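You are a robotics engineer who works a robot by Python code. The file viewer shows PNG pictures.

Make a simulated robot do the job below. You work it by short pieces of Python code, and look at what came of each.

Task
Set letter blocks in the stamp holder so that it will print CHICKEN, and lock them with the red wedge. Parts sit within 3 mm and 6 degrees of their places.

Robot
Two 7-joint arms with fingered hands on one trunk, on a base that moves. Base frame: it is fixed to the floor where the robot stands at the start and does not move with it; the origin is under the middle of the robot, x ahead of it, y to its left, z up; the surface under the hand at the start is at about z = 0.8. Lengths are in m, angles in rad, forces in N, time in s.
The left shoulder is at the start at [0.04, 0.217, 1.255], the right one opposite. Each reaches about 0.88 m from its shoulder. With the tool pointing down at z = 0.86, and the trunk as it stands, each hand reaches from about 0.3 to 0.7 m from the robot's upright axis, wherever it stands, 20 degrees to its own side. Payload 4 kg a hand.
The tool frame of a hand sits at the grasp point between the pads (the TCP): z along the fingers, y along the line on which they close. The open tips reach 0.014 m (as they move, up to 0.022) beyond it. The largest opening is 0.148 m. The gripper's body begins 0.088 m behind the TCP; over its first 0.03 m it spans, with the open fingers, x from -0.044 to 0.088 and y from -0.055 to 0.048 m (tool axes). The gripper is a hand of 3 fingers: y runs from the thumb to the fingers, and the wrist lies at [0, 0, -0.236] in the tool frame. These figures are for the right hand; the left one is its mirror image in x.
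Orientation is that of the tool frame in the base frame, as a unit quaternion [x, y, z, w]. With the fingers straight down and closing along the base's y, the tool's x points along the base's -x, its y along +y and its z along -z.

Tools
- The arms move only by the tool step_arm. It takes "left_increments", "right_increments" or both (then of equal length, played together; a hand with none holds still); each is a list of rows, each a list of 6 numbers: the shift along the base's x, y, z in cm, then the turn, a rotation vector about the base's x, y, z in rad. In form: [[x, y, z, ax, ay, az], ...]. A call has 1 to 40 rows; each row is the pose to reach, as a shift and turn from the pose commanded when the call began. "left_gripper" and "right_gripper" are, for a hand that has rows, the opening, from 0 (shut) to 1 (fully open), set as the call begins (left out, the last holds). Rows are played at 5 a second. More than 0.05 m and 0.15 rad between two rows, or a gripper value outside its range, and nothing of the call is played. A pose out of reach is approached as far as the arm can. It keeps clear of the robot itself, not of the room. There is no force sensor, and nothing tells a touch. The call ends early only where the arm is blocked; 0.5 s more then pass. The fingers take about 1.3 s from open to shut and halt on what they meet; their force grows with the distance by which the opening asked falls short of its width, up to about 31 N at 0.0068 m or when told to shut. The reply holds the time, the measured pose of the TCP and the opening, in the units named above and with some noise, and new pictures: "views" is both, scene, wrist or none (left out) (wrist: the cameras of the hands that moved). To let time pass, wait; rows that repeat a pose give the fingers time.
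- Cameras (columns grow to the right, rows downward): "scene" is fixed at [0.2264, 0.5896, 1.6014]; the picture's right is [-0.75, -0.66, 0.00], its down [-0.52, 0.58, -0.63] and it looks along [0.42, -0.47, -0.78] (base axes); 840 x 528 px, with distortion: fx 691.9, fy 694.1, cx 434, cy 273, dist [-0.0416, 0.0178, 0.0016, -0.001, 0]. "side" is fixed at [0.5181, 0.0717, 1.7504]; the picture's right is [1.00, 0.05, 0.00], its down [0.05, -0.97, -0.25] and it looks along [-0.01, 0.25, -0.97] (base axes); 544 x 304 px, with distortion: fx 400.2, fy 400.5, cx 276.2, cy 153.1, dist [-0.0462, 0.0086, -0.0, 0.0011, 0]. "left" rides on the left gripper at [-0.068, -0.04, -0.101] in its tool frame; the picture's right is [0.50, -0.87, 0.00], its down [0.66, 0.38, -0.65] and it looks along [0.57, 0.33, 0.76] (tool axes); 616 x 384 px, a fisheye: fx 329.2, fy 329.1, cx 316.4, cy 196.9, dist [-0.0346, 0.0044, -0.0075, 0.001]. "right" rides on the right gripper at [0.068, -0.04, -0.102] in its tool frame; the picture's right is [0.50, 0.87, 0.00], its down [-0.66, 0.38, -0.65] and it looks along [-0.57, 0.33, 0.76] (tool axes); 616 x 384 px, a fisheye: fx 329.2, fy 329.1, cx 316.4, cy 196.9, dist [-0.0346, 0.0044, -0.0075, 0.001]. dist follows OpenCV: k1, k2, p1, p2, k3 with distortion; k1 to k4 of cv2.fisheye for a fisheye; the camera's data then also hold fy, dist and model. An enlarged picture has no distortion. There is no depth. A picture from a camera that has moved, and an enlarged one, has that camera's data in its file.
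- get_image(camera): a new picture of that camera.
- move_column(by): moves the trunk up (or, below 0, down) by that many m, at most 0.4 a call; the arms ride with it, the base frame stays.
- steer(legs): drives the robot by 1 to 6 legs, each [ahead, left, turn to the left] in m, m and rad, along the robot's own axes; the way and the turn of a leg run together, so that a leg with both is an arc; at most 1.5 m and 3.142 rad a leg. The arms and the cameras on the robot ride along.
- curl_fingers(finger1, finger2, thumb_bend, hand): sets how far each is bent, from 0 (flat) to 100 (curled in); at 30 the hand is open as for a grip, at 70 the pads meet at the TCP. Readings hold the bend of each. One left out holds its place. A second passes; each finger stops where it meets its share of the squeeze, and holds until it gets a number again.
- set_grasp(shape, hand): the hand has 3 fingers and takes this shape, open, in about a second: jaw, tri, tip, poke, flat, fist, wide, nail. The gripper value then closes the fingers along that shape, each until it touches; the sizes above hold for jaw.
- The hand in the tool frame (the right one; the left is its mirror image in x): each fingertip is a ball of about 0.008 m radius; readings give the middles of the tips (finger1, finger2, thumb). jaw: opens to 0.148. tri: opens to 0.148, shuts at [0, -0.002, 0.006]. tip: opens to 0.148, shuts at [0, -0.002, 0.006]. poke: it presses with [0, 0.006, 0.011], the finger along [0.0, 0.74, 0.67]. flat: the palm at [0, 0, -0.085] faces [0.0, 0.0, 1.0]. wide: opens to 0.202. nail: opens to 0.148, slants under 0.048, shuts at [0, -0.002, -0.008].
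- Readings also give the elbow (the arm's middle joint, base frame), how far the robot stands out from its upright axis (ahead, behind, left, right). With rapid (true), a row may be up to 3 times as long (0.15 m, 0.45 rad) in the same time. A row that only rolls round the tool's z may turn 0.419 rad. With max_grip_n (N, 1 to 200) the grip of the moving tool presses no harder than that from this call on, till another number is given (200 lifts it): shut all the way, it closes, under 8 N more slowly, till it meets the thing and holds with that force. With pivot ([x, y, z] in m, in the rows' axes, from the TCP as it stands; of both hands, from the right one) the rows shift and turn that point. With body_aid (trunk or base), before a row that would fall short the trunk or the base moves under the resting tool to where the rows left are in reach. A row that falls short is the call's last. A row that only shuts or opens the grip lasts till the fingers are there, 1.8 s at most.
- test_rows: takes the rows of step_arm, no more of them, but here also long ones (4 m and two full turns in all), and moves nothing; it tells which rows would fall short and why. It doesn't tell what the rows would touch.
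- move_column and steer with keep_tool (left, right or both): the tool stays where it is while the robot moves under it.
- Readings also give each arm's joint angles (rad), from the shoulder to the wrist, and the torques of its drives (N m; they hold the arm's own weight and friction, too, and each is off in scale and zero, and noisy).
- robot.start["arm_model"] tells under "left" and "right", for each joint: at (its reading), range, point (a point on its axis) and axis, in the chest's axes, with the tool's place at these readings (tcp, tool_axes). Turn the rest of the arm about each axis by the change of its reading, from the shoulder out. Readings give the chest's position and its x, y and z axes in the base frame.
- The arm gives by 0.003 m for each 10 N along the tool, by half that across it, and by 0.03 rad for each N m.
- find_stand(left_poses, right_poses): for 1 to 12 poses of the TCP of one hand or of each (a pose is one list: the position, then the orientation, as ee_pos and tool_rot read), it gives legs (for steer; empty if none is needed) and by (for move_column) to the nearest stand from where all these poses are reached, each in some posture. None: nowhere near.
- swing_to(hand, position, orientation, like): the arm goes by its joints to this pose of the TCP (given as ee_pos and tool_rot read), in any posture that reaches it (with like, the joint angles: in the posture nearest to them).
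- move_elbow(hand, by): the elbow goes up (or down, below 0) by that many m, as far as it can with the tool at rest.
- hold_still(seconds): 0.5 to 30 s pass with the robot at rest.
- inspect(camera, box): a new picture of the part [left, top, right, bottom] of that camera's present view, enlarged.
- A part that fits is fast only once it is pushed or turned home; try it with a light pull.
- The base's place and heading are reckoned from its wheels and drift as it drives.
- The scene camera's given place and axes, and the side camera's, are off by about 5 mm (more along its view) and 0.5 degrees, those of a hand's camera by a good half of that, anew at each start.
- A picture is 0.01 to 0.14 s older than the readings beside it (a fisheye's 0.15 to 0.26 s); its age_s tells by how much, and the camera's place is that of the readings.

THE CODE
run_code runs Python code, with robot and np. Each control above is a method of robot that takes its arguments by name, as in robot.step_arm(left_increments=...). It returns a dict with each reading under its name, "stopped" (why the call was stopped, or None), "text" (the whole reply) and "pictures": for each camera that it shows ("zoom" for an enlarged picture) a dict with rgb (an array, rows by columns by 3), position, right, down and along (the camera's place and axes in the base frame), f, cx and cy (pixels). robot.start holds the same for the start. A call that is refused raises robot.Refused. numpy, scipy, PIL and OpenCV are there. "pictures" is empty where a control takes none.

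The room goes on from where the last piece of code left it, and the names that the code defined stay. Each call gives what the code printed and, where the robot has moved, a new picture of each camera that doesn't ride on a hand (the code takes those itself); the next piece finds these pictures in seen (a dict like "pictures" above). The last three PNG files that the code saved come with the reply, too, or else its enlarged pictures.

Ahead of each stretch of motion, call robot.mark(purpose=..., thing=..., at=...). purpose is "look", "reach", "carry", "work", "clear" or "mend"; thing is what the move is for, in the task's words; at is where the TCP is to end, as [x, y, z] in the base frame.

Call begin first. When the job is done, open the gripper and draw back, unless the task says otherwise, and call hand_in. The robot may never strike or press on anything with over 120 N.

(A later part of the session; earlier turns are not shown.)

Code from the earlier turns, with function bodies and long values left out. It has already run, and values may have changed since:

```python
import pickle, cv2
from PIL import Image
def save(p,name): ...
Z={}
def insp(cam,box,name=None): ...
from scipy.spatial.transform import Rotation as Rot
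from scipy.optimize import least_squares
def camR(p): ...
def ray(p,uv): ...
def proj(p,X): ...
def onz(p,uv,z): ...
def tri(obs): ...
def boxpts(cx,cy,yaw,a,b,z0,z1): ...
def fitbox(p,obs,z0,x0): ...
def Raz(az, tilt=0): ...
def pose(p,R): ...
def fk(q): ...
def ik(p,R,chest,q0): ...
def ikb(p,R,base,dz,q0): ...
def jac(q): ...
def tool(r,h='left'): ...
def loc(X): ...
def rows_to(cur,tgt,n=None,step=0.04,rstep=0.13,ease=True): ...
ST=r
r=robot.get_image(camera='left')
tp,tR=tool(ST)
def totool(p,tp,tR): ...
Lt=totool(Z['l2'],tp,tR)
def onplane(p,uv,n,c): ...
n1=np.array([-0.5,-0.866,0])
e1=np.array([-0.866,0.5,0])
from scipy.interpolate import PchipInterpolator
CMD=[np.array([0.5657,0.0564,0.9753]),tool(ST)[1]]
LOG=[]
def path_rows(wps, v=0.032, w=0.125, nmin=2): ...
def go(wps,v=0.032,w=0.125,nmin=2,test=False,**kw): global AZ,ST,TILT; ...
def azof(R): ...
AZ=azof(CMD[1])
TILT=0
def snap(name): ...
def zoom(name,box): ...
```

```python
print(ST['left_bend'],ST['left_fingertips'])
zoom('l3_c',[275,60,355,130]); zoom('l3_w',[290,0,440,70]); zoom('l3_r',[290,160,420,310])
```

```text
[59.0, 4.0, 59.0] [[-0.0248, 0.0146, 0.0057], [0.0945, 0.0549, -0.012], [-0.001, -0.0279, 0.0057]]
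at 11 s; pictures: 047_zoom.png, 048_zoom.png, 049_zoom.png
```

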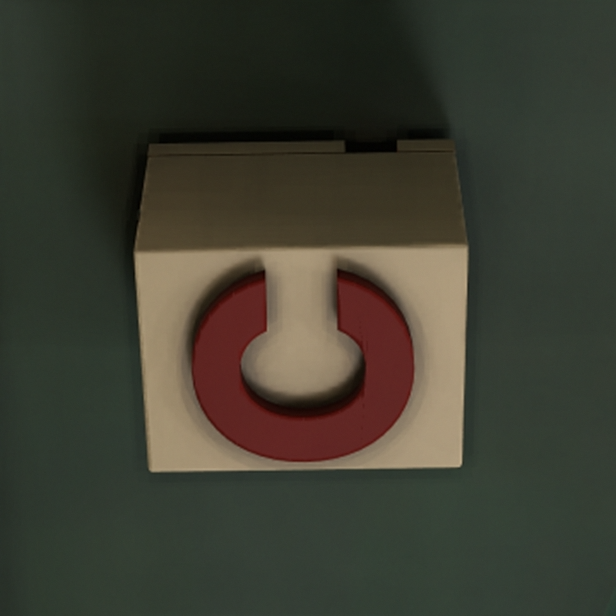

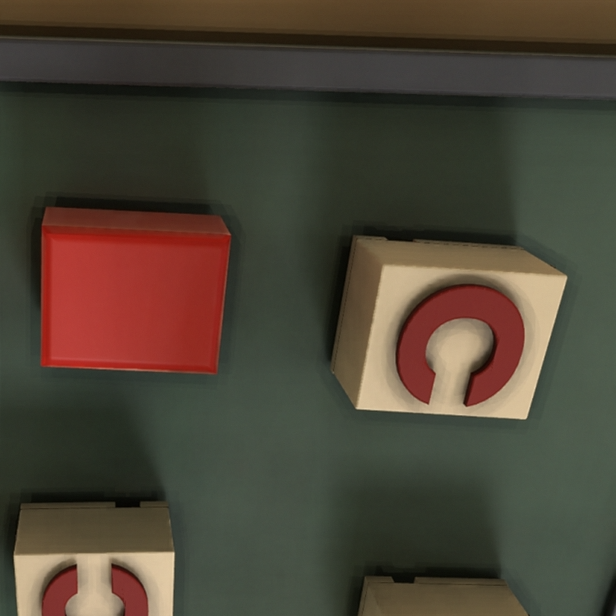

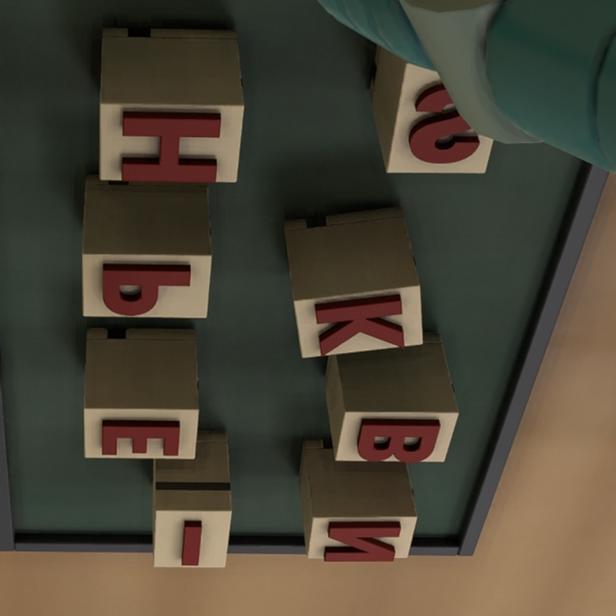

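```python
from scipy.ndimage import map_coordinates, gaussian_filter
def boxT(v,dims):
    # v: x,y,z(top centre),yaw[,rx,ry]
    R=Rot.from_euler('z',v[3])
    if len(v)>4: R=R*Rot.from_rotvec([v[4],v[5],0])
    return lambda k: np.array(v[:3])+R.apply([k[0]*dims[0]/2,k[1]*dims[1]/2,0 if k[2]=='t' else -dims[2]])
BD=(0.022,0.016,0.020)
def fitpts(p,obs,v0,dims=BD,fixz=None,freeh=False):
    def un(x):
        v=list(x[:len(v0)]); d=dims
        if fixz is not None: v[2]=fixz
        if freeh: d=(dims[0],x[-2],x[-1])
        return v,d
    def f(x):
        v,d=un(x); B=boxT(v,d); return np.concatenate([proj(p,B(k))[0]-np.array(uv) for k,uv in obs.items()])
    r=least_squares(f,list(v0)+([dims[1],dims[2]] if freeh else []),x_scale=0.01); v,d=un(r.x); return np.array(v),np.array(d),round(np.abs(r.fun).max(),1)
o={(1,-1,'t'):(134,249),(-1,-1,'t'):(468,245),(-1,1,'t'):(462,467),(1,1,'t'):(149,471),(1,-1,'b'):(148,144),(-1,-1,'b'):(454,140)}
print('C2',fitpts(Z['l3_c'],o,[.73,.22,.826,0],freeh=True), fitpts(Z['l3_c'],o,[.73,.22,.826,0]))
o={(1,-1,'t'):(384,265),(-1,-1,'t'):(568,275),(-1,1,'t'):(526,420),(1,1,'t'):(356,409),(1,-1,'b'):(353,236),(1,1,'b'):(331,370)}
print('C1',fitpts(Z['l3_w'],o,[.69,.19,.826,0],freeh=True), fitpts(Z['l3_w'],o,[.69,.19,.826,0]))
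o={(1,-1,'t'):(41,225),(-1,-1,'t'):(231,232),(-1,1,'t'):(217,374),(1,1,'t'):(40,367)}
print('W',fitpts(Z['l3_w'],o,[.73,.18,.826,0],freeh=True))
o={(1,-1,'t'):(100,103),(-1,-1,'t'):(244,105),(-1,1,'t'):(236,182),(1,1,'t'):(100,180),(1,-1,'b'):(102,29),(-1,-1,'b'):(238,31)}
print('H',fitpts(Z['l3_r'],o,[.73,.28,.826,0]))
o={(1,-1,'t'):(84,408),(-1,-1,'t'):(199,410),(-1,1,'t'):(196,459),(1,1,'t'):(84,458),(1,-1,'b'):(87,328),(-1,-1,'b'):(196,330)}
print('E',fitpts(Z['l3_r'],o,[.73,.36,.826,0]))
o={(1,-1,'t'):(294,298),(-1,-1,'t'):(419,286),(-1,1,'t'):(423,345),(1,1,'t'):(303,357),(1,-1,'b'):(284,222),(-1,-1,'b'):(401,208)}
print('K',fitpts(Z['l3_r'],o,[.69,.33,.826,0]))
print(Z['l3']['position'])
```

```text
C2 (array([0.7296, 0.2189, 0.8286, 0.0128]), array([0.022 , 0.0158, 0.0194]), np.float64(1.3)) (array([0.7296, 0.2194, 0.8277, 0.0128]), array([0.022, 0.016, 0.02 ]), np.float64(2.6))
C1 (array([ 0.685 ,  0.1858,  0.8276, -0.0524]), array([0.022 , 0.016 , 0.0196]), np.float64(1.2)) (array([ 0.6849,  0.1858,  0.8274, -0.0515]), array([0.022, 0.016, 0.02 ]), np.float64(1.4))
W (array([ 0.7249,  0.1811,  0.8273, -0.037 ]), array([0.022, 0.015, 0.02 ]), np.float64(0.6))
H (array([ 0.7247,  0.2818,  0.828 , -0.0239]), array([0.022, 0.016, 0.02 ]), np.float64(1.8))
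E (array([ 0.7296,  0.3548,  0.8301, -0.024 ]), array([0.022, 0.016, 0.02 ]), np.float64(0.8))
K (array([0.69  , 0.3254, 0.8271, 0.1694]), array([0.022, 0.016, 0.02 ]), np.float64(2.2))
[0.7287 0.1522 0.9776]
at 11 s; pictures: none, as the robot has not moved
```

```python
r=robot.get_image(camera='right'); Z['r1']=r['pictures']['right']; save(Z['r1'],'r1.png'); print(Z['r1']['position'],proj(Z['r1'],[[.73,.22,.83],[.55,.25,.87]]))
zoom('l3_f1',[195,100,275,180]); zoom('l3_th',[350,100,430,180])
```

```text
[ 0.271  -0.1644  1.1018] [[595.9403 236.2919]
 [648.9865 168.8381]]
at 11 s; pictures: r1.png
```

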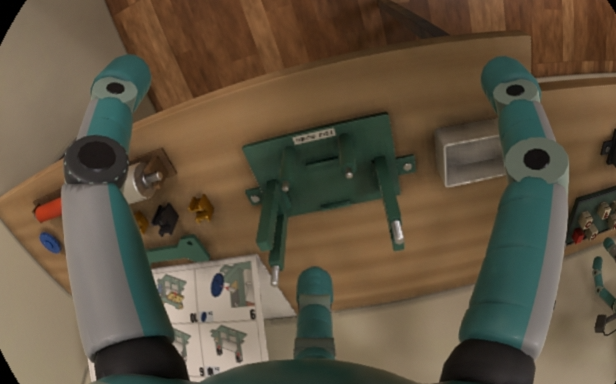

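```python
p=insp('right',[572,215,616,280],'r1_z'); print(p['f'],p['cx'],p['cy'],p['along'])
tp,tR=tool(ST); tips=tp+tR.apply(ST['left_fingertips']); print(tips, proj(p,tips), proj(p,[[0.7296,0.219,0.828]]))
save(Z['l3_f1'],'a.png'); save(Z['l3_th'],'b.png'); save(p,'c.png')
for n,i in (('l3_f1',0),('l3_th',2)): print(proj(Z[n],tips[i]),Z[n]['f'],Z[n]['cx'],Z[n]['cy'])
```

```text
1489.0 -1516.2 -41.4 [ 0.6225 -0.1921 -0.7587]
[[0.7537 0.2185 0.869 ]
 [0.7292 0.3419 0.8871]
 [0.705  0.2179 0.8689]] [[ 358.167   378.4769]
 [1110.1021  299.7911]
 [ 450.3695  271.655 ]] [[263.5189 205.1363]]
[[451.1361 346.7381]] 2231.0 897.9 723.9
[[194.41   333.3349]] 2271.4 -233.6 728.5
at 11 s; pictures: a.png, b.png, c.png
```

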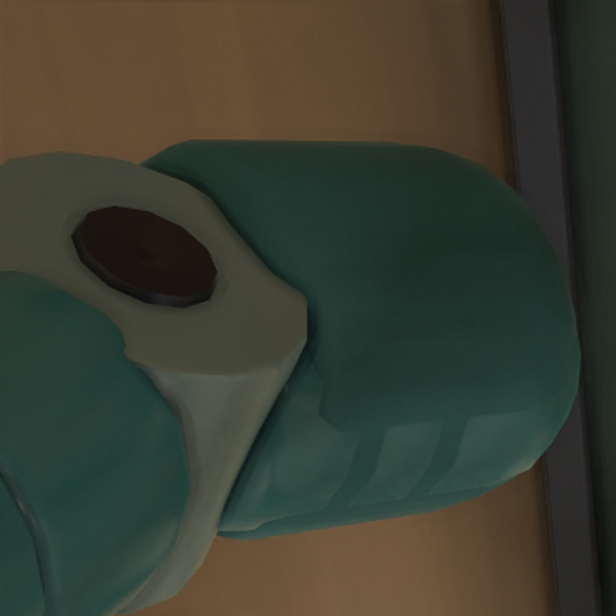

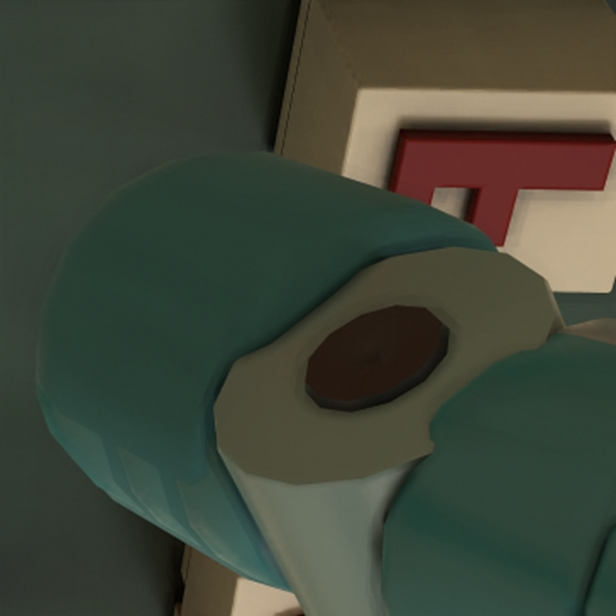

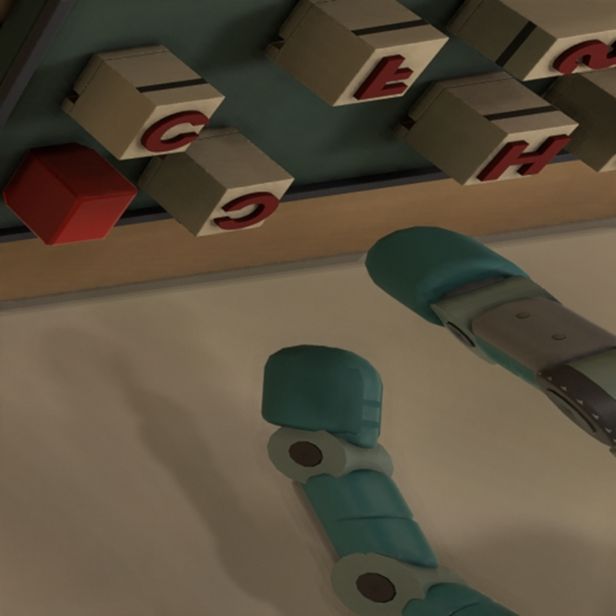

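```python
def moved(p,d):
    q=dict(p); R=Rot.from_rotvec(d[3:6]); q['position']=p['position']+d[:3]
    for k in ('right','down','along'): q[k]=R.apply(np.array(p[k],float))
    return q
BC2=boxT([0.7296,0.2192,0.828,0.0128],BD); BC1=boxT([0.685,0.1858,0.8277,-0.052],BD); BH=boxT([0.7247,0.2818,0.828,-0.024],BD)
obs=[(BC2((1,-1,'t')),(199,236)),(BC2((1,1,'t')),(259,225)),(BC2((-1,1,'t')),(294,180)),
     (BC1((1,-1,'t')),(119,160)),(BC1((-1,1,'t')),(224,97)),(BC1((-1,-1,'t')),(157,107)),(BC1((-1,-1,'b')),(96,53)),(BC1((-1,1,'b')),(162,45)),
     (BH((1,-1,'t')),(464,185)),(BH((-1,1,'t')),(577,124)),(BH((-1,-1,'t')),(511,135))]
def f(d): 
    q=moved(Z['r1_z'],d); return np.r_[np.concatenate([proj(q,X)[0]-uv for X,uv in obs]),d[:3]/0.004,d[3:]/0.008]
r=least_squares(f,np.zeros(6),x_scale=0.01); print(r.x,r.fun.round(1)); RZ=moved(Z['r1_z'],r.x); RZd=r.x
D1,e=tri([(RZ,(306,453)),(Z['l3_f1'],(145,252))]); print('distal disc',D1,e,'tool',tR.inv().apply(D1-tp),tR.inv().apply(D1-tp)@e1,tR.inv().apply(D1-tp)@n1)
D2,e=tri([(RZ,(376,587)),(Z['l3'],(146,176))]); print('mid disc',D2,e,'tool',tR.inv().apply(D2-tp),tR.inv().apply(D2-tp)@e1,tR.inv().apply(D2-tp)@n1)
# visual hull of finger1's tip from both silhouettes
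silL=np.array([(140,165),(195,140),(370,141),(440,150),(505,182),(550,235),(575,300),(581,360),(570,420),(532,470),(450,505),(330,528),(225,538),(100,400)])
silR=np.array([(262,415),(263,375),(270,355),(283,348),(310,344),(345,350),(370,365),(381,385),(382,410),(377,445),(330,460)])
g=np.stack(np.meshgrid(*[np.arange(-0.02,0.02,0.0005)]*3,indexing='ij'),-1).reshape(-1,3)+tips[0]
from matplotlib.path import Path as MP
ins=MP(silL).contains_points(proj(Z['l3_f1'],g))&MP(silR).contains_points(proj(RZ,g))
G=(g[ins]-tips[0])*1000; print(G.min(0),G.max(0)); print('inner extreme',G[G[:,0]<G[:,0].min()+0.6].mean(0),'lowest',G[G[:,2]<G[:,2].min()+0.6].mean(0))
```

```text
[-0.0075 -0.0018  0.0052 -0.0022 -0.0008  0.0015] [-3.2  0.9  2.   1.4  1.1 -1.4  0.5 -0.3  1.3 -0.3 -0.5 -0.4 -0.2  1.5 -0.3 -0.4 -1.   0.4  2.6 -0.4 -2.5 -0.7 -1.9 -0.4  1.3 -0.3 -0.1  0.2]
distal disc [0.7641 0.2046 0.8834] [0.1, 0.1] tool [-0.042   0.0167 -0.0087] 0.04475631416392054 0.0065117970070567
mid disc [0.7728 0.1981 0.9163] [0.1, 0.1] tool [-0.0518  0.0211 -0.0417] 0.05544679802422215 0.007633835659581144
Traceback (most recent call last):
  File "code23", line 19, in <module>
    from matplotlib.path import Path as MP
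ModuleNotFoundError: No module named 'matplotlib'
at 11 s; pictures: none, as the robot has not moved
```

```python
def inside(poly,uv,shape=(616,616)):
    m=np.zeros(shape,np.uint8); cv2.fillPoly(m,[np.array(poly,np.int32)],1); u=np.round(uv).astype(int)
    ok=(u[:,0]>=0)&(u[:,0]<shape[1])&(u[:,1]>=0)&(u[:,1]<shape[0]); out=np.zeros(len(u),bool); out[ok]=m[u[ok,1],u[ok,0]]>0; return out
ins=inside(silL,proj(Z['l3_f1'],g))&inside(silR,proj(RZ,g))
G=(g[ins]-tips[0])*1000; print(G.min(0),G.max(0)); print('inner extreme',G[G[:,0]<G[:,0].min()+0.6].mean(0),'lowest',G[G[:,2]<G[:,2].min()+0.6].mean(0))
silL2=np.array([(500,250),(440,207),(270,152),(200,155),(130,183),(75,235),(45,295),(37,380),(50,425),(100,485),(190,545),(285,588),(500,450)])
silR2=np.array([(366,265),(369,250),(383,237),(405,229),(435,226),(470,236),(527,272),(480,310),(440,325),(400,303),(375,283)])
g2=g-tips[0]+tips[2]
ins=inside(silL2,proj(Z['l3_th'],g2))&inside(silR2,proj(RZ,g2))
G2=(g2[ins]-tips[2])*1000; print(G2.min(0),G2.max(0)); print('inner extreme',G2[G2[:,0]>G2[:,0].max()-0.6].mean(0),'lowest',G2[G2[:,2]<G2[:,2].min()+0.6].mean(0))
for nm,GG,sg in (('f1',G,-1),('th',G2,1)):
    for z in range(-14,12,2):
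        s=GG[np.abs(GG[:,2]-z)<0.3]
        if len(s): print(nm,z,'x',s[:,0].min().round(1),s[:,0].max().round(1),'y',s[:,1].min().round(1),s[:,1].max().round(1))
```

```text
[-10. -20. -20.] [19.5 19.5 19.5]
inner extreme [ -9.6394 -11.8407  17.5199] lowest [ 18.6627  13.7988 -19.6864]
[-17.  -15.5 -16.5] [ 9.  17.5 18.5]
inner extreme [ 8.5899 -0.3545  4.2778] lowest [  5.7222  11.9444 -16.0741]
f1 -14 x 6.0 19.5 y -0.5 19.5
f1 -12 x 2.0 19.5 y -3.5 19.5
f1 -10 x -2.0 19.5 y -7.0 19.5
f1 -8 x -5.0 19.5 y -8.5 19.0
f1 -6 x -6.0 19.5 y -9.5 17.5
f1 -4 x -6.5 19.5 y -10.5 16.0
f1 -2 x -6.5 19.5 y -11.5 14.5
f1 0 x -7.0 19.5 y -12.5 13.0
f1 2 x -7.5 19.5 y -13.5 11.5
f1 4 x -7.5 18.5 y -14.5 10.0
f1 6 x -8.0 18.0 y -15.5 8.5
f1 8 x -8.5 17.0 y -16.5 7.0
f1 10 x -8.5 16.0 y -17.5 5.5
th -14 x 1.5 6.5 y 4.0 17.0
th -12 x -2.0 6.5 y 0.5 17.0
th -10 x -5.5 7.0 y -3.0 17.5
th -8 x -9.0 7.0 y -6.0 17.0
th -6 x -12.5 7.5 y -7.5 16.5
th -4 x -15.5 7.5 y -8.5 16.0
th -2 x -16.5 8.0 y -9.5 15.5
th 0 x -16.5 8.0 y -10.5 15.0
th 2 x -16.5 8.5 y -11.5 14.5
th 4 x -16.0 9.0 y -12.5 13.5
th 6 x -16.0 9.0 y -13.0 13.0
th 8 x -15.0 9.0 y -13.5 10.5
th 10 x -14.5 8.0 y -14.0 6.5
at 11 s; pictures: none, as the robot has not moved
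```

```python
go([(CMD[0]+[0,-0.0049,-0.020],-89.2),(CMD[0]+[0,-0.0049,-0.040],-89.2)],v=0.012,max_grip_n=10)
snap('l4'); zoom('l4_c',[240,85,390,205]); p=insp('right',[572,205,616,270],'r4_z'); save(Z['l4_c'],'a.png'); save(p,'b.png'); print(ST['left_fingertips'])
```

```text
rows 6 stopped None t 13.8 pos [0.7289 0.2285 0.834 ] err mm [-1.1  1.4 -1. ] rot err deg [0.17 0.3  0.12] q [-0.14  1.7  -0.21  1.6  -1.86  1.44 -2.19] elbow [0.5237, 0.3997, 1.1691]
[[-0.0248, 0.0146, 0.0057], [0.0945, 0.0549, -0.012], [-0.001, -0.0279, 0.0057]]
at 14 s; pictures: scene, side, l4.png, a.png, b.png
```

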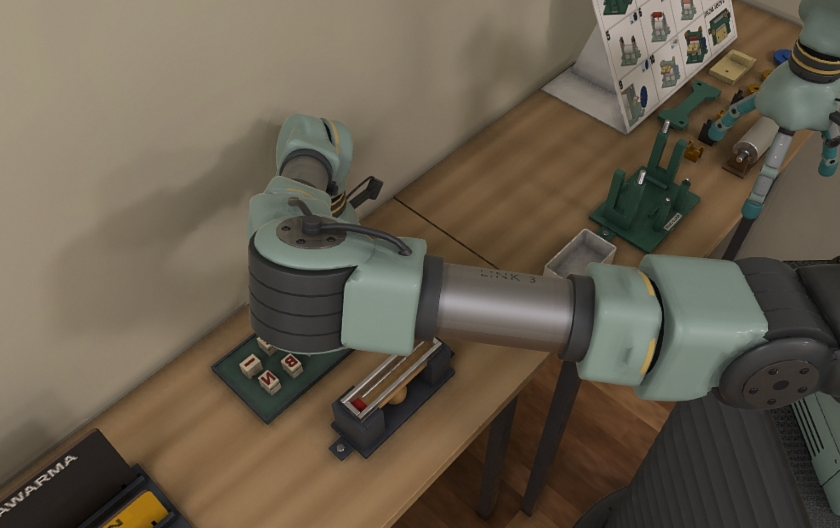

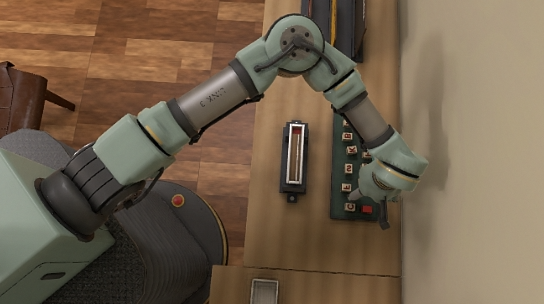

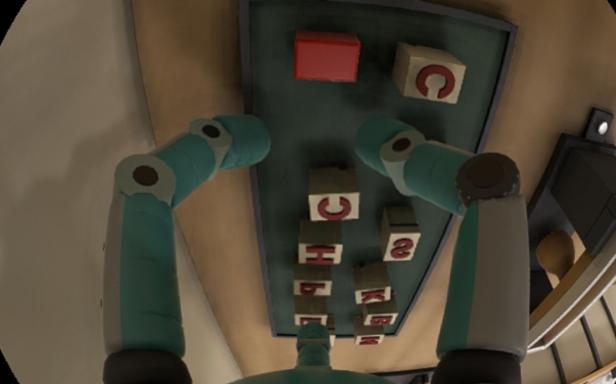

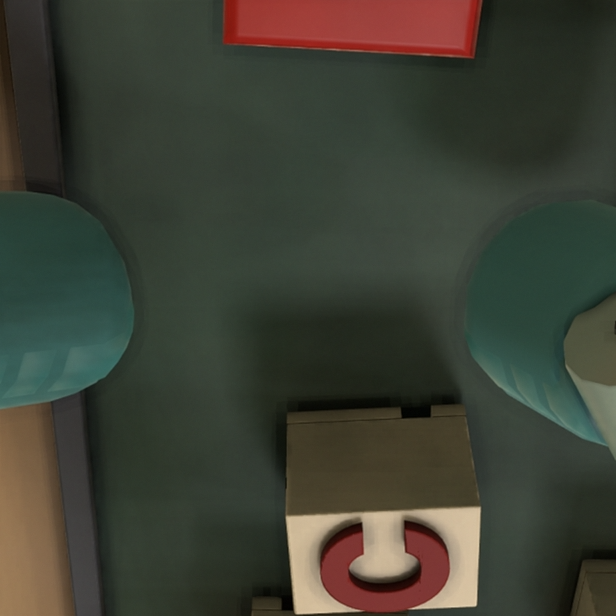

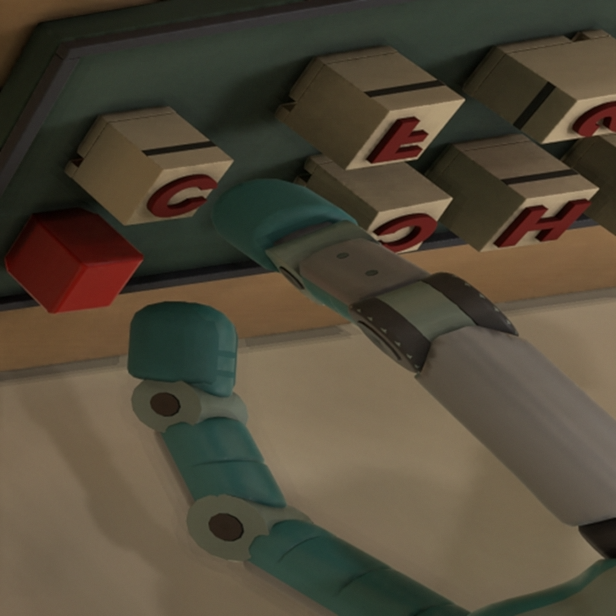

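```python
zoom('l4_c',[295,155,375,235]); zoom('l4_r',[285,195,435,345]); p=insp('side',[325,110,385,225],'s4')
print(ST['text'])
```

```text
time_s: 13.8
left_ee_pos: [0.7289, 0.2285, 0.834]
left_tool_rot: [0.493, 0.87, 0.0, -0.003]
left_grip_width: 0.0338
left_shape: fingers
left_bend: [59.0, 4.0, 59.0]
left_fingertips: [[-0.0248, 0.0146, 0.0057], [0.0945, 0.0549, -0.012], [-0.001, -0.0279, 0.0057]]
left_joint angles: [-0.145, 1.702, -0.213, 1.599, -1.859, 1.438, -2.194]
left_joint torques: [6.9, 19.25, 6.48, -0.86, 0.12, -0.04, 0.01]
left_elbow: [0.5237, 0.3997, 1.1691]
right_ee_pos: [0.344, -0.1885, 1.0004]
right_tool_rot: [0.399, 0.917, -0.001, -0.002]
right_grip_width: 0.1477
right_shape: jaw
right_bend: [30.0, 30.0, 30.0]
right_fingertips: [[0.0713, 0.0409, 0.0055], [-0.0712, 0.0407, 0.0065], [0.0004, -0.0815, 0.0059]]
right_joint angles: [1.616, 0.089, -1.264, 1.855, -2.32, 2.361, 2.484]
right_joint torques: [18.41, 1.1, 5.43, -1.26, -0.01, -0.04, -0.46]
right_elbow: [0.1665, -0.3898, 1.1533]
left joints allow a turn about the tool's z of: [0.698, -5.236]
trunk travel left (down, up): [-0.305, 0.201]
robot x, y, heading: [0.0489, 0.0619, -0.82]
stands out: [0.478, 0.276, 0.699, 0.285]
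chest position: [0.0551, 0.0568, 1.1305]
chest axes: [[0.6823, -0.7311, -0.0036], [0.731, 0.6823, -0.0026], [0.0043, -0.0008, 1.0]]
at 14 s; pictures: 059_zoom.png, 060_zoom.png, 061_zoom.png
```

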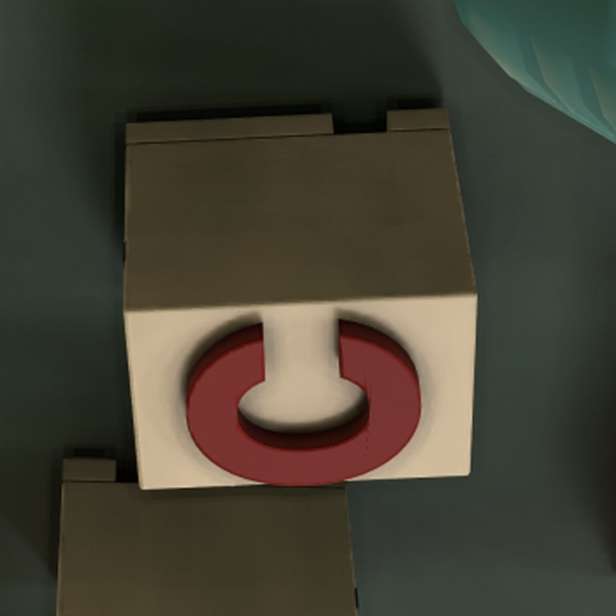

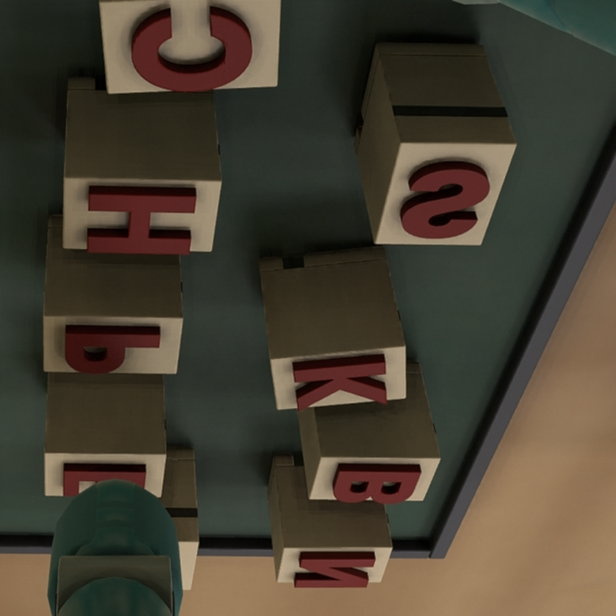

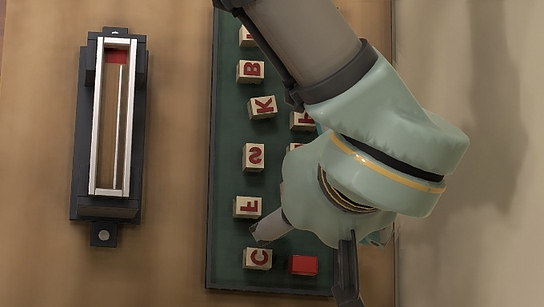

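```python
o={(1,-1,'t'):(124,309),(-1,-1,'t'):(477,293),(-1,1,'t'):(470,475),(1,1,'t'):(139,489),(1,-1,'b'):(125,124),(-1,-1,'b'):(448,109)}
print('C2',fitpts(Z['l4_c'],o,[.73,.25,.826,0],freeh=True), fitpts(Z['l4_c'],o,[.73,.25,.826,0]))
o={(1,-1,'t'):(64,177),(-1,-1,'t'):(221,180),(-1,1,'t'):(213,251),(1,1,'t'):(63,249),(1,-1,'b'):(68,78)}
print('H',fitpts(Z['l4_r'],o,[.73,.28,.826,0]))
o={(1,-1,'t'):(272,357),(-1,-1,'t'):(405,345),(-1,1,'t'):(405,398),(1,1,'t'):(279,410),(1,-1,'b'):(260,260),(-1,-1,'b'):(383,246)}
print('K',fitpts(Z['l4_r'],o,[.69,.33,.826,0]))
o={(1,-1,'t'):(399,143),(-1,-1,'t'):(515,144),(-1,1,'t'):(481,245),(1,1,'t'):(376,244),(1,-1,'b'):(377,44),(-1,-1,'b'):(482,44)}
print('S',fitpts(Z['l4_r'],o,[.69,.28,.826,0],dims=(0.016,0.022,0.02)))
o={(1,-1,'t'):(316,457),(-1,-1,'t'):(439,458),(-1,1,'t'):(423,502),(1,1,'t'):(309,499)}
print('B',fitpts(Z['l4_r'],o,[.69,.36,.826,0],fixz=0.828))
o={(1,-1,'t'):(278,547),(-1,-1,'t'):(391,547),(-1,1,'t'):(382,583),(1,1,'t'):(275,582),(1,-1,'b'):(271,457)}
print('N',fitpts(Z['l4_r'],o,[.69,.39,.826,0],fixz=0.828))
o={(1,-1,'t'):(44,315),(-1,-1,'t'):(183,318),(-1,1,'t'):(176,374),(1,1,'t'):(45,371),(1,-1,'b'):(50,217)}
print('P',fitpts(Z['l4_r'],o,[.73,.32,.826,0],fixz=0.828))
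print('F',onz(Z['l3_th'],(359,88),0.828),onz(Z['l3_th'],(610,291),0.828))
print('W',[onz(Z['l4'],uv,0.828) for uv in [(295,38),(360,41),(356,81),(295,78)]])
tp,tR=tool(ST); tips=tp+tR.apply(ST['left_fingertips']); print(tips)
# side view of the heights
RZ4=moved(Z['r4_z'],RZd); print(proj(RZ4,[BC1((1,-1,'t')),BC1((-1,1,'t')),BH((1,-1,'t')),BH((-1,1,'t'))]),proj(RZ4,tips))
```

```text
C2 (array([0.7195, 0.248 , 0.8285, 0.0704]), array([0.022 , 0.0159, 0.0194]), np.float64(1.5)) (array([0.7194, 0.2488, 0.8277, 0.0704]), array([0.022, 0.016, 0.02 ]), np.float64(2.7))
H (array([ 0.725 ,  0.2817,  0.8283, -0.0137]), array([0.022, 0.016, 0.02 ]), np.float64(1.1))
K (array([0.6902, 0.326 , 0.8271, 0.1794]), array([0.022, 0.016, 0.02 ]), np.float64(1.4))
S (array([0.6818, 0.2783, 0.8271, 0.0009]), array([0.016, 0.022, 0.02 ]), np.float64(1.4))
B (array([0.6799, 0.359 , 0.828 , 0.0056]), array([0.022, 0.016, 0.02 ]), np.float64(2.0))
N (array([0.6827, 0.3952, 0.828 , 0.0439]), array([0.022, 0.016, 0.02 ]), np.float64(2.5))
P (array([ 0.7288,  0.3152,  0.828 , -0.0231]), array([0.022, 0.016, 0.02 ]), np.float64(1.3))
F [0.687  0.2229 0.828 ] [0.6655 0.2391 0.828 ]
W [array([0.7358, 0.173 , 0.828 ]), array([0.7143, 0.1735, 0.828 ]), array([0.7147, 0.1884, 0.828 ]), array([0.7359, 0.1877, 0.828 ])]
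[[0.7541 0.2147 0.8281]
 [0.7275 0.3377 0.8463]
 [0.7054 0.2133 0.8284]]
[[125.1506 224.7259]
 [234.5261 159.5511]
 [480.1834 251.2119]
 [600.6335 187.3719]] [[198.6128 331.0271]
 [877.5015 238.7178]
 [269.7346 224.2785]]
at 14 s; pictures: none, as the robot has not moved
```

```python
def virt(p,X,mm=80,size=720,up=(0,0,1)):
    al=np.array(X)-p['position']; dist=np.linalg.norm(al); al/=dist; rt=np.cross(al,up); rt/=np.linalg.norm(rt); dn=np.cross(al,rt)
    q=dict(position=p['position'],right=rt,down=dn,along=al,f=size*dist/(mm/1000),cx=size/2,cy=size/2)
    u,v=np.meshgrid(np.arange(size),np.arange(size)); D=al+np.outer((u.ravel()-size/2)/q['f'],rt)+np.outer((v.ravel()-size/2)/q['f'],dn)
    uv=proj(p,p['position']+D).astype(np.float32).reshape(size,size,2)
    q['rgb']=cv2.remap(p['rgb'],uv[...,0],uv[...,1],cv2.INTER_CUBIC); return q
def bright(a,g=0.7): return (255*(a/255.)**g).astype(np.uint8)
def overlay(p,segs=(),balls=(),name='a.png',g=0.75):
    im=np.ascontiguousarray(bright(p['rgb'],g))
    for a,b,*c in segs:
        uv=proj(p,np.linspace(a,b,8)); cv2.polylines(im,[np.round(uv*16).astype(np.int32)],False,c[0] if c else (0,255,255),1,cv2.LINE_AA,4)
    for X,rad in balls:
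        d=X-p['position']; d/=np.linalg.norm(d); a=np.cross(d,[0.3,0.5,0.8]); a/=np.linalg.norm(a); b=np.cross(d,a); t=np.linspace(0,2*np.pi,40)
        uv=proj(p,X+rad*(np.outer(np.cos(t),a)+np.outer(np.sin(t),b))); cv2.polylines(im,[np.round(uv*16).astype(np.int32)],True,(255,255,0),1,cv2.LINE_AA,4)
    Image.fromarray(im).save(name)
def boxsegs(B,c=(0,255,255)):
    k=[(1,1),(1,-1),(-1,-1),(-1,1)]; s=[]
    for i in range(4):
        a,b=k[i],k[(i+1)%4]; s+=[(B(a+('t',)),B(b+('t',)),c),(B(a+('t',)),B(a+('b',)),c),(B(a+('b',)),B(b+('b',)),c)]
    return s
V=virt(RZ4,[0.725,0.215,0.835],mm=110,size=800); overlay(V,boxsegs(BC1),[(tips[0],0.008),(tips[2],0.008)],'a.png')
tp3,tR3=Z['l3']['tool']; tips3=tp3+tR3.apply(Z['l3']['tips'])
V=virt(RZ,[0.725,0.215,0.865],mm=110,size=800); overlay(V,boxsegs(BC1),[(tips3[0],0.008),(tips3[2],0.008)],'b.png')
```

```text
at 14 s; pictures: a.png, b.png
```

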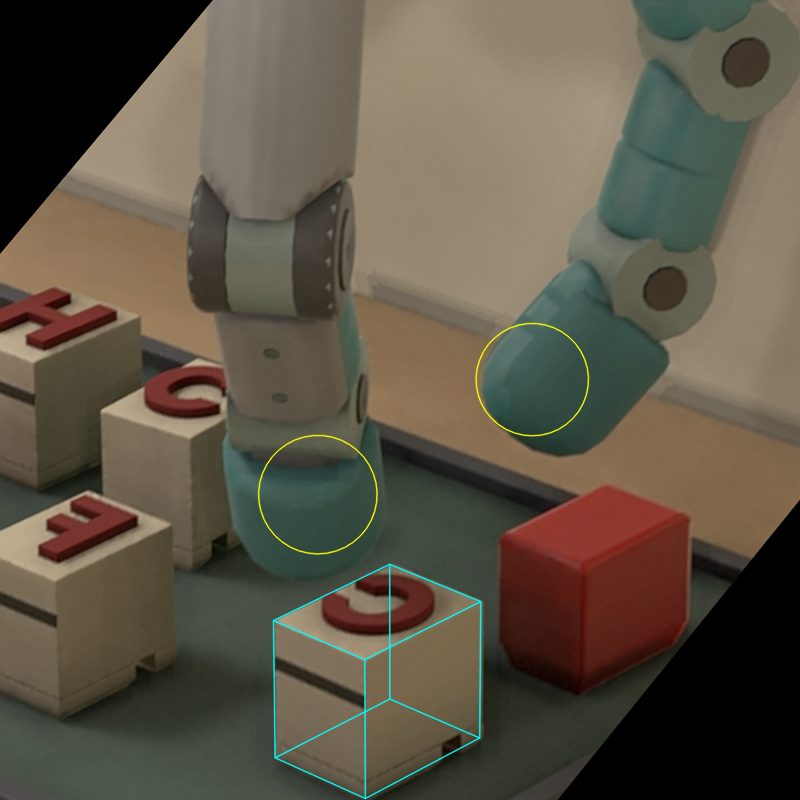

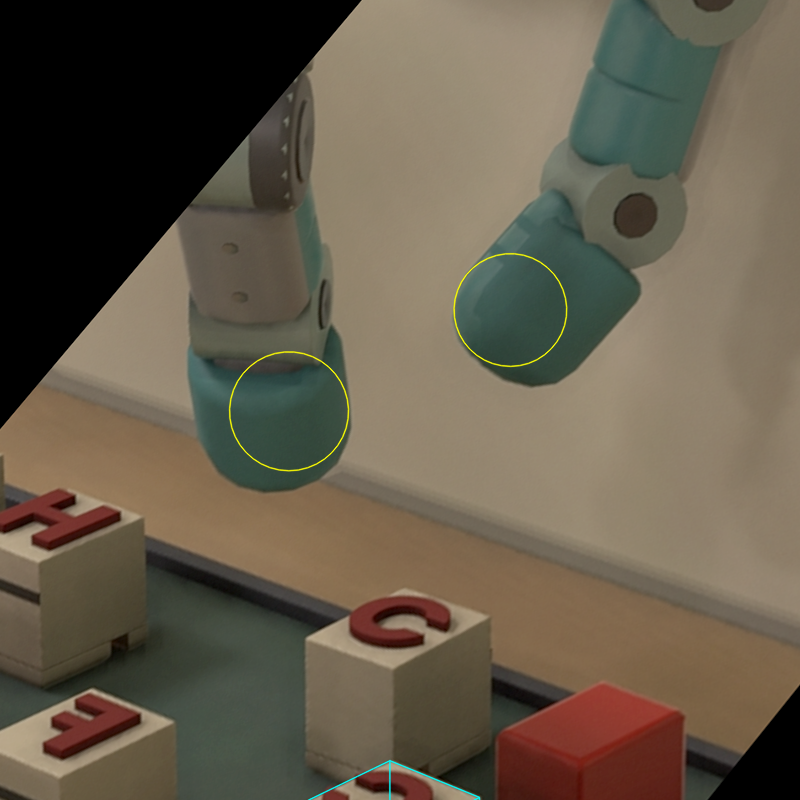

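```python
Vb=virt(RZ,[0.725,0.215,0.865],mm=110,size=800)
sil={'f1':[(Z['l3_f1'],[(195,140),(370,141),(440,150),(505,182),(550,235),(575,300),(581,360),(570,420),(532,470),(450,505),(330,528),(235,538)]),
           (Vb,[(556,190),(500,240),(465,285),(455,315),(462,345),(490,372),(525,386),(550,383),(580,366),(638,300)])],
     'th':[(Z['l3_th'],[(440,207),(270,152),(200,155),(130,183),(75,235),(45,295),(37,380),(50,425),(100,485),(190,545),(280,586)]),
           (Vb,[(189,385),(197,430),(212,468),(240,487),(272,492),(310,484),(338,465),(351,432),(350,385)])]}
def piece(sh,n=24):
    a,b,L,la,lb,pa,pb,tap=sh; pts=[]; t=np.linspace(0,2*np.pi,n*2,endpoint=False)
    for s in np.r_[0.004,0.008,L-np.linspace(1,0,16)**2*(L-0.010)]:
        fa=(1-np.clip((s-(L-la))/la,0,1)**pa)**(1/pa); fb=(1-np.clip((s-(L-lb))/lb,0,1)**pb)**(1/pb); k=1-tap*s/L
        pts.append(np.c_[a*k*fa*np.cos(t),b*k*fb*np.sin(t),np.full(len(t),s)])
    return np.concatenate(pts)
def place(P,J,azr,sl):
    er=np.array([np.cos(azr),np.sin(azr),0]); et=np.array([-er[1],er[0],0]); ax=-er*np.sin(sl)+np.array([0,0,-1])*np.cos(sl); bk=er*np.cos(sl)+np.array([0,0,-1])*np.sin(sl)
    return J+np.outer(P[:,0],et)+np.outer(P[:,1],bk)+np.outer(P[:,2],ax),et
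planes={}
for k,vs in sil.items():
    planes[k]=[]
    for p,pl in vs:
        cen=ray(p,np.mean(pl,0))[1]
        for u,v in zip(pl[:-1],pl[1:]):
            o,d1=ray(p,u); _,d2=ray(p,v); n=np.cross(d1,d2); n/=np.linalg.norm(n)
            if n@cen>0: n=-n
            planes[k].append((o,n,1/0.0003 if p is not Vb else 1/0.0006))
discs={'f1':[(Z['l3_f1'],(145,252)),(Vb,(636,215))],'th':[(Z['l3_th'],(378,356)),(Vb,(326,306))]}
def f(x):
    P=piece(x[8:16]); res=[]
    for i,(k,azr,sg) in enumerate((('f1',np.radians(-30.1),-1),('th',np.radians(-150.1),1))):
        Q,et=place(P,x[4*i:4*i+3],azr,x[4*i+3])
        res+=[((Q-o)@n).max()*w for o,n,w in planes[k]]
        Dc=x[4*i:4*i+3]+sg*et*x[16]
        for p,uv in discs[k]:
            o,d=ray(p,uv); res+=list(np.cross(Dc-o,d)/0.0005)
    res+=[(x[16]-0.0097)/0.0004,(x[13]-2)/1,(x[14]-2.5)/1,(x[11]-0.011)/0.004,(x[12]-0.009)/0.004,x[15]/0.1]
    return np.array(res)
x0=np.r_[0.768,0.212,0.884,0.75,0.692,0.212,0.884,0.75,0.0107,0.0105,0.028,0.011,0.009,2,2.5,0.02,0.0097]
r=least_squares(f,x0,x_scale=np.r_[[.001]*3,.03,[.001]*3,.03,[.001]*5,.3,.3,.03,.001]); FX=r.x; print(FX,np.sqrt(np.mean(r.fun**2)))
PP=piece(FX[8:16])
for i,(k,azr) in enumerate((('f1',np.radians(-30.1)),('th',np.radians(-150.1)))):
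    Q,_=place(PP,FX[4*i:4*i+3],azr,FX[4*i+3]); c=tips3[2*i]; Qr=(Q-c)*1000; sg=-1 if i==0 else 1
    ext=Qr[:,0]*sg; print(k,'J-tip',((FX[4*i:4*i+3]-c)*1000).round(1),'inner',Qr[ext>ext.max()-0.15].mean(0).round(1),'lowest',Qr[Qr[:,2]<Qr[:,2].min()+0.15].mean(0).round(1))
```

```text
[ 0.7687  0.2119  0.8833  0.6854  0.6959  0.2148  0.8879  0.4019  0.0087  0.0083  0.0299  0.0099  0.008   2.1029  2.2948 -0.2869  0.009 ] 0.7576254739617685
f1 J-tip [14.9 -6.6 14.3] inner [-6.9 -0.1 -1.4] lowest [  4.4  -0.5 -12. ]
th J-tip [-9.1 -3.1 19. ] inner [ 8.4  1.5 -0.6] lowest [-4.1 -0.3 -9.8]
at 14 s; pictures: none, as the robot has not moved
```

```python
Rh3=Raz(-90.1)
PIECE={}
for i,(k,azr) in enumerate((('f1',np.radians(-30.1)),('th',np.radians(-150.1)))):
    Q,_=place(PP,FX[4*i:4*i+3],azr,FX[4*i+3]); Q=Q-tp3
    # pinch frame: a along the pinch axis (toward finger1), u toward the camera side, z up
    PIECE[k]=np.c_[Q[:,0],-Q[:,1],Q[:,2]]
def pieces(half,c1,c2):
    out=[]
    for k,sg,c in (('f1',1,c1),('th',-1,c2)):
        Q=PIECE[k].copy(); d=(half+c)-(Q[:,0]*sg).min(); Q+=np.array([sg*d,d*np.tan(np.pi/6),0]); out.append(Q)
    return out
def contact_u(half):
    us=[]
    for Q,sg in zip(pieces(half,0,0),(1,-1)): e=Q[:,0]*sg; us.append(Q[e<e.min()+0.00015].mean(0))
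    return np.mean(us,0)
print(contact_u(0.011),contact_u(0.008))
BL={'C2':[0.7195,0.2483,0.066],'C1':[0.685,0.1858,-0.052],'W':[0.725,0.181,-0.037],'H':[0.7248,0.2817,-0.02],'K':[0.690,0.3257,0.175],'E':[0.7296,0.3548,-0.024],
    'S':[0.6818,0.2783,np.pi/2],'B':[0.680,0.359,0.0],'N':[0.6827,0.3952,0.0],'P':[0.7288,0.3152,-0.023],'F':[0.676,0.231,-0.02]}
o={(1,-1,'t'):(154,511),(-1,-1,'t'):(231,512),(-1,1,'t'):(226,567),(1,1,'t'):(154,567)}
print('I',fitpts(Z['l3_r'],o,[.72,.39,.826,0],dims=(0.016,0.022,0.02),fixz=0.828))
BL['I']=[0.7225,0.397,np.pi/2-0.02]
ZT=0.828
def bdist(Q,b):
    q=Rot.from_euler('z',-b[2]).apply(Q-[b[0],b[1],ZT-0.01]); d=np.abs(q)-[0.011,0.008,0.010]
    return (np.linalg.norm(np.maximum(d,0),axis=1)+np.minimum(d.max(1),0)).min()
def clear(name,k90,off=0,c=(0.002,0.002),depth=0.0025,gone=()):
    b=BL[name]; az=b[2]+k90*np.pi/2; half=0.011 if k90%2 else 0.008; cu=contact_u(half)
    u=np.array([np.cos(az),np.sin(az),0]); a=np.array([-u[1],u[0],0]); T=np.array([b[0],b[1],ZT-depth-cu[2]])-u*(cu[1]-off)
    out=[]
    for Q in pieces(half,*c):
        W=T+np.outer(Q[:,0],a)+np.outer(Q[:,1],u)+np.outer(Q[:,2],[0,0,1])
        ds={n:bdist(W,x) for n,x in BL.items() if n!=name and n not in gone}; n=min(ds,key=ds.get); out.append((n,round(ds[n]*1000,1)))
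    return out,T
for name in ['C2','C1','H','I','K','E','N']:
    for k90 in (1,-1,0,2):
        print(name,'az',round(np.degrees(BL[name][2])+90*k90),[clear(name,k90,off,gone=('C2',) )[0] for off in (-0.003,0,0.003)])
```

```text
[-0.      0.0105 -0.0067] [-0.      0.0088 -0.0067]
I (array([ 0.7188,  0.3956,  0.828 , -0.0037]), array([0.016, 0.022, 0.02 ]), np.float64(0.8))
C2 az 94 [[('F', np.float64(-0.2)), ('H', np.float64(15.3))], [('F', np.float64(1.9)), ('H', np.float64(12.4))], [('F', np.float64(4.2)), ('H', np.float64(9.5))]]
C2 az -86 [[('H', np.float64(12.1)), ('F', np.float64(1.6))], [('H', np.float64(15.1)), ('F', np.float64(0.0))], [('H', np.float64(18.0)), ('F', np.float64(-0.4))]]
C2 az 4 [[('H', np.float64(-4.7)), ('F', np.float64(22.6))], [('H', np.float64(-4.9)), ('F', np.float64(25.6))], [('H', np.float64(-5.3)), ('W', np.float64(27.6))]]
C2 az 184 [[('W', np.float64(22.7)), ('H', np.float64(-4.5))], [('F', np.float64(21.2)), ('H', np.float64(-4.1))], [('F', np.float64(18.3)), ('H', np.float64(-3.3))]]
C1 az 87 [[('F', np.float64(26.8)), ('W', np.float64(-3.7))], [('F', np.float64(23.9)), ('W', np.float64(-3.7))], [('F', np.float64(21.0)), ('W', np.float64(-3.3))]]
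C1 az -93 [[('W', np.float64(-4.5)), ('F', np.float64(25.0))], [('W', np.float64(-4.5)), ('F', np.float64(28.0))], [('W', np.float64(-4.5)), ('F', np.float64(31.0))]]
C1 az -3 [[('F', np.float64(2.9)), ('W', np.float64(21.4))], [('F', np.float64(3.3)), ('W', np.float64(18.6))], [('F', np.float64(4.6)), ('W', np.float64(15.8))]]
C1 az 177 [[('W', np.float64(18.3)), ('F', np.float64(5.6))], [('W', np.float64(21.2)), ('F', np.float64(5.5))], [('W', np.float64(24.0)), ('F', np.float64(5.4))]]
H az 89 [[('S', np.float64(-0.9)), ('P', np.float64(17.7))], [('S', np.float64(-0.8)), ('P', np.float64(14.9))], [('S', np.float64(-0.8)), ('P', np.float64(12.1))]]
H az -91 [[('P', np.float64(14.6)), ('S', np.float64(0.7))], [('P', np.float64(17.4)), ('S', np.float64(0.7))], [('P', np.float64(20.3)), ('S', np.float64(0.6))]]
H az -1 [[('P', np.float64(-5.0)), ('S', np.float64(23.8))], [('P', np.float64(-5.1)), ('S', np.float64(26.8))], [('P', np.float64(-5.1)), ('S', np.float64(29.7))]]
H az 179 [[('S', np.float64(26.2)), ('P', np.float64(-4.3))], [('S', np.float64(23.3)), ('P', np.float64(-4.2))], [('S', np.float64(20.5)), ('P', np.float64(-4.2))]]
I az 179 [[('E', np.float64(-1.8)), ('N', np.float64(24.4))], [('E', np.float64(-1.5)), ('N', np.float64(21.9))], [('E', np.float64(-0.6)), ('N', np.float64(19.4))]]
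I az -1 [[('N', np.float64(21.6)), ('E', np.float64(0.1))], [('N', np.float64(24.2)), ('E', np.float64(0.1))], [('N', np.float64(26.8)), ('E', np.float64(0.1))]]
I az 89 [[('N', np.float64(-3.0)), ('E', np.float64(22.8))], [('N', np.float64(-2.9)), ('E', np.float64(25.8))], [('N', np.float64(-2.8)), ('E', np.float64(28.8))]]
I az 269 [[('E', np.float64(24.7)), ('N', np.float64(-1.8))], [('E', np.float64(21.8)), ('N', np.float64(-1.8))], [('E', np.float64(18.9)), ('N', np.float64(-1.8))]]
K az 100 [[('S', np.float64(20.4)), ('P', np.float64(-2.0))], [('B', np.float64(18.1)), ('P', np.float64(-0.4))], [('B', np.float64(15.3)), ('P', np.float64(2.4))]]
K az -80 [[('P', np.float64(-1.0)), ('B', np.float64(18.1))], [('P', np.float64(-2.5)), ('S', np.float64(20.4))], [('P', np.float64(-4.3)), ('S', np.float64(17.5))]]
K az 10 [[('B', np.float64(-4.5)), ('S', np.float64(5.7))], [('B', np.float64(-4.9)), ('S', np.float64(7.1))], [('B', np.float64(-4.7)), ('P', np.float64(8.5))]]
K az 190 [[('S', np.float64(2.9)), ('B', np.float64(-4.3))], [('S', np.float64(1.9)), ('B', np.float64(-4.1))], [('S', np.float64(1.5)), ('B', np.float64(-3.6))]]
E az 89 [[('B', np.float64(1.6)), ('P', np.float64(22.6))], [('B', np.float64(1.7)), ('P', np.float64(25.4))], [('B', np.float64(1.7)), ('I', np.float64(24.8))]]
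E az -91 [[('P', np.float64(25.6)), ('B', np.float64(4.2))], [('P', np.float64(22.8)), ('B', np.float64(4.1))], [('P', np.float64(20.1)), ('B', np.float64(4.1))]]
E az -1 [[('I', np.float64(-1.5)), ('P', np.float64(0.4))], [('I', np.float64(-0.6)), ('P', np.float64(0.4))], [('I', np.float64(0.1)), ('P', np.float64(0.4))]]
E az 179 [[('P', np.float64(-1.2)), ('I', np.float64(0.1))], [('P', np.float64(-1.2)), ('I', np.float64(0.1))], [('P', np.float64(-1.2)), ('I', np.float64(0.1))]]
N az 90 [[('B', np.float64(17.3)), ('I', np.float64(-1.8))], [('B', np.float64(20.1)), ('I', np.float64(-1.8))], [('B', np.float64(23.0)), ('I', np.float64(-1.8))]]
N az -90 [[('I', np.float64(-2.9)), ('B', np.float64(20.4))], [('I', np.float64(-3.0)), ('B', np.float64(17.6))], [('I', np.float64(-3.0)), ('B', np.float64(14.8))]]
N az 0 [[('I', np.float64(24.3)), ('B', np.float64(-2.1))], [('I', np.float64(21.4)), ('B', np.float64(-2.1))], [('I', np.float64(18.6)), ('B', np.float64(-2.1))]]
N az 180 [[('B', np.float64(-3.5)), ('I', np.float64(21.6))], [('B', np.float64(-3.5)), ('I', np.float64(24.5))], [('B', np.float64(-3.5)), ('I', np.float64(27.4))]]
at 14 s; pictures: none, as the robot has not moved
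```

```python
BL['I']=[0.7188,0.3956,np.pi/2-0.005]
cl,T=clear('C2',-1,-0.002,c=(0.0025,0.0015)); print(cl,T)
T=T+[0.0005,0,0]
robot.mark(purpose='reach',thing='first letter block C (at its new place)',at=[float(x) for x in T])
r=robot.curl_fingers(finger1=61.3,thumb_bend=61.3,hand='left'); print(r['left_bend'],r['left_fingertips'])
BIAS=np.array([0.0011,-0.0010,0.0005])   # commanded minus read
Tc=T+BIAS
go([(CMD[0]+[-0.001,0.002,0.014],-88.5),(Tc+[0,0,0.020],-86.3)],v=0.012)
snap('l5'); zoom('l5_c',[250,80,380,190]); print(ST['left_bend'],ST['left_fingertips'])
```

```text
[('H', np.float64(13.5)), ('F', np.float64(1.5))] [0.7187 0.2608 0.8322]
[61.0, 4.0, 60.0] [[-0.0224, 0.0122, 0.0062], [0.0945, 0.0549, -0.012], [-0.0002, -0.0248, 0.0064]]
rows 6 stopped None t 17.1 pos [0.7205 0.2627 0.8538] err mm [0.2 2.9 1.1] rot err deg [-0.1   0.05 -0.16] q [ 0.09  1.83 -0.57  1.63 -1.67  1.29 -2.19] elbow [0.5059, 0.4068, 1.211]
[61.0, 4.0, 60.0] [[-0.0224, 0.0122, 0.0062], [0.0945, 0.0549, -0.012], [-0.0002, -0.0248, 0.0064]]
at 17 s; pictures: scene, side, l5.png
```

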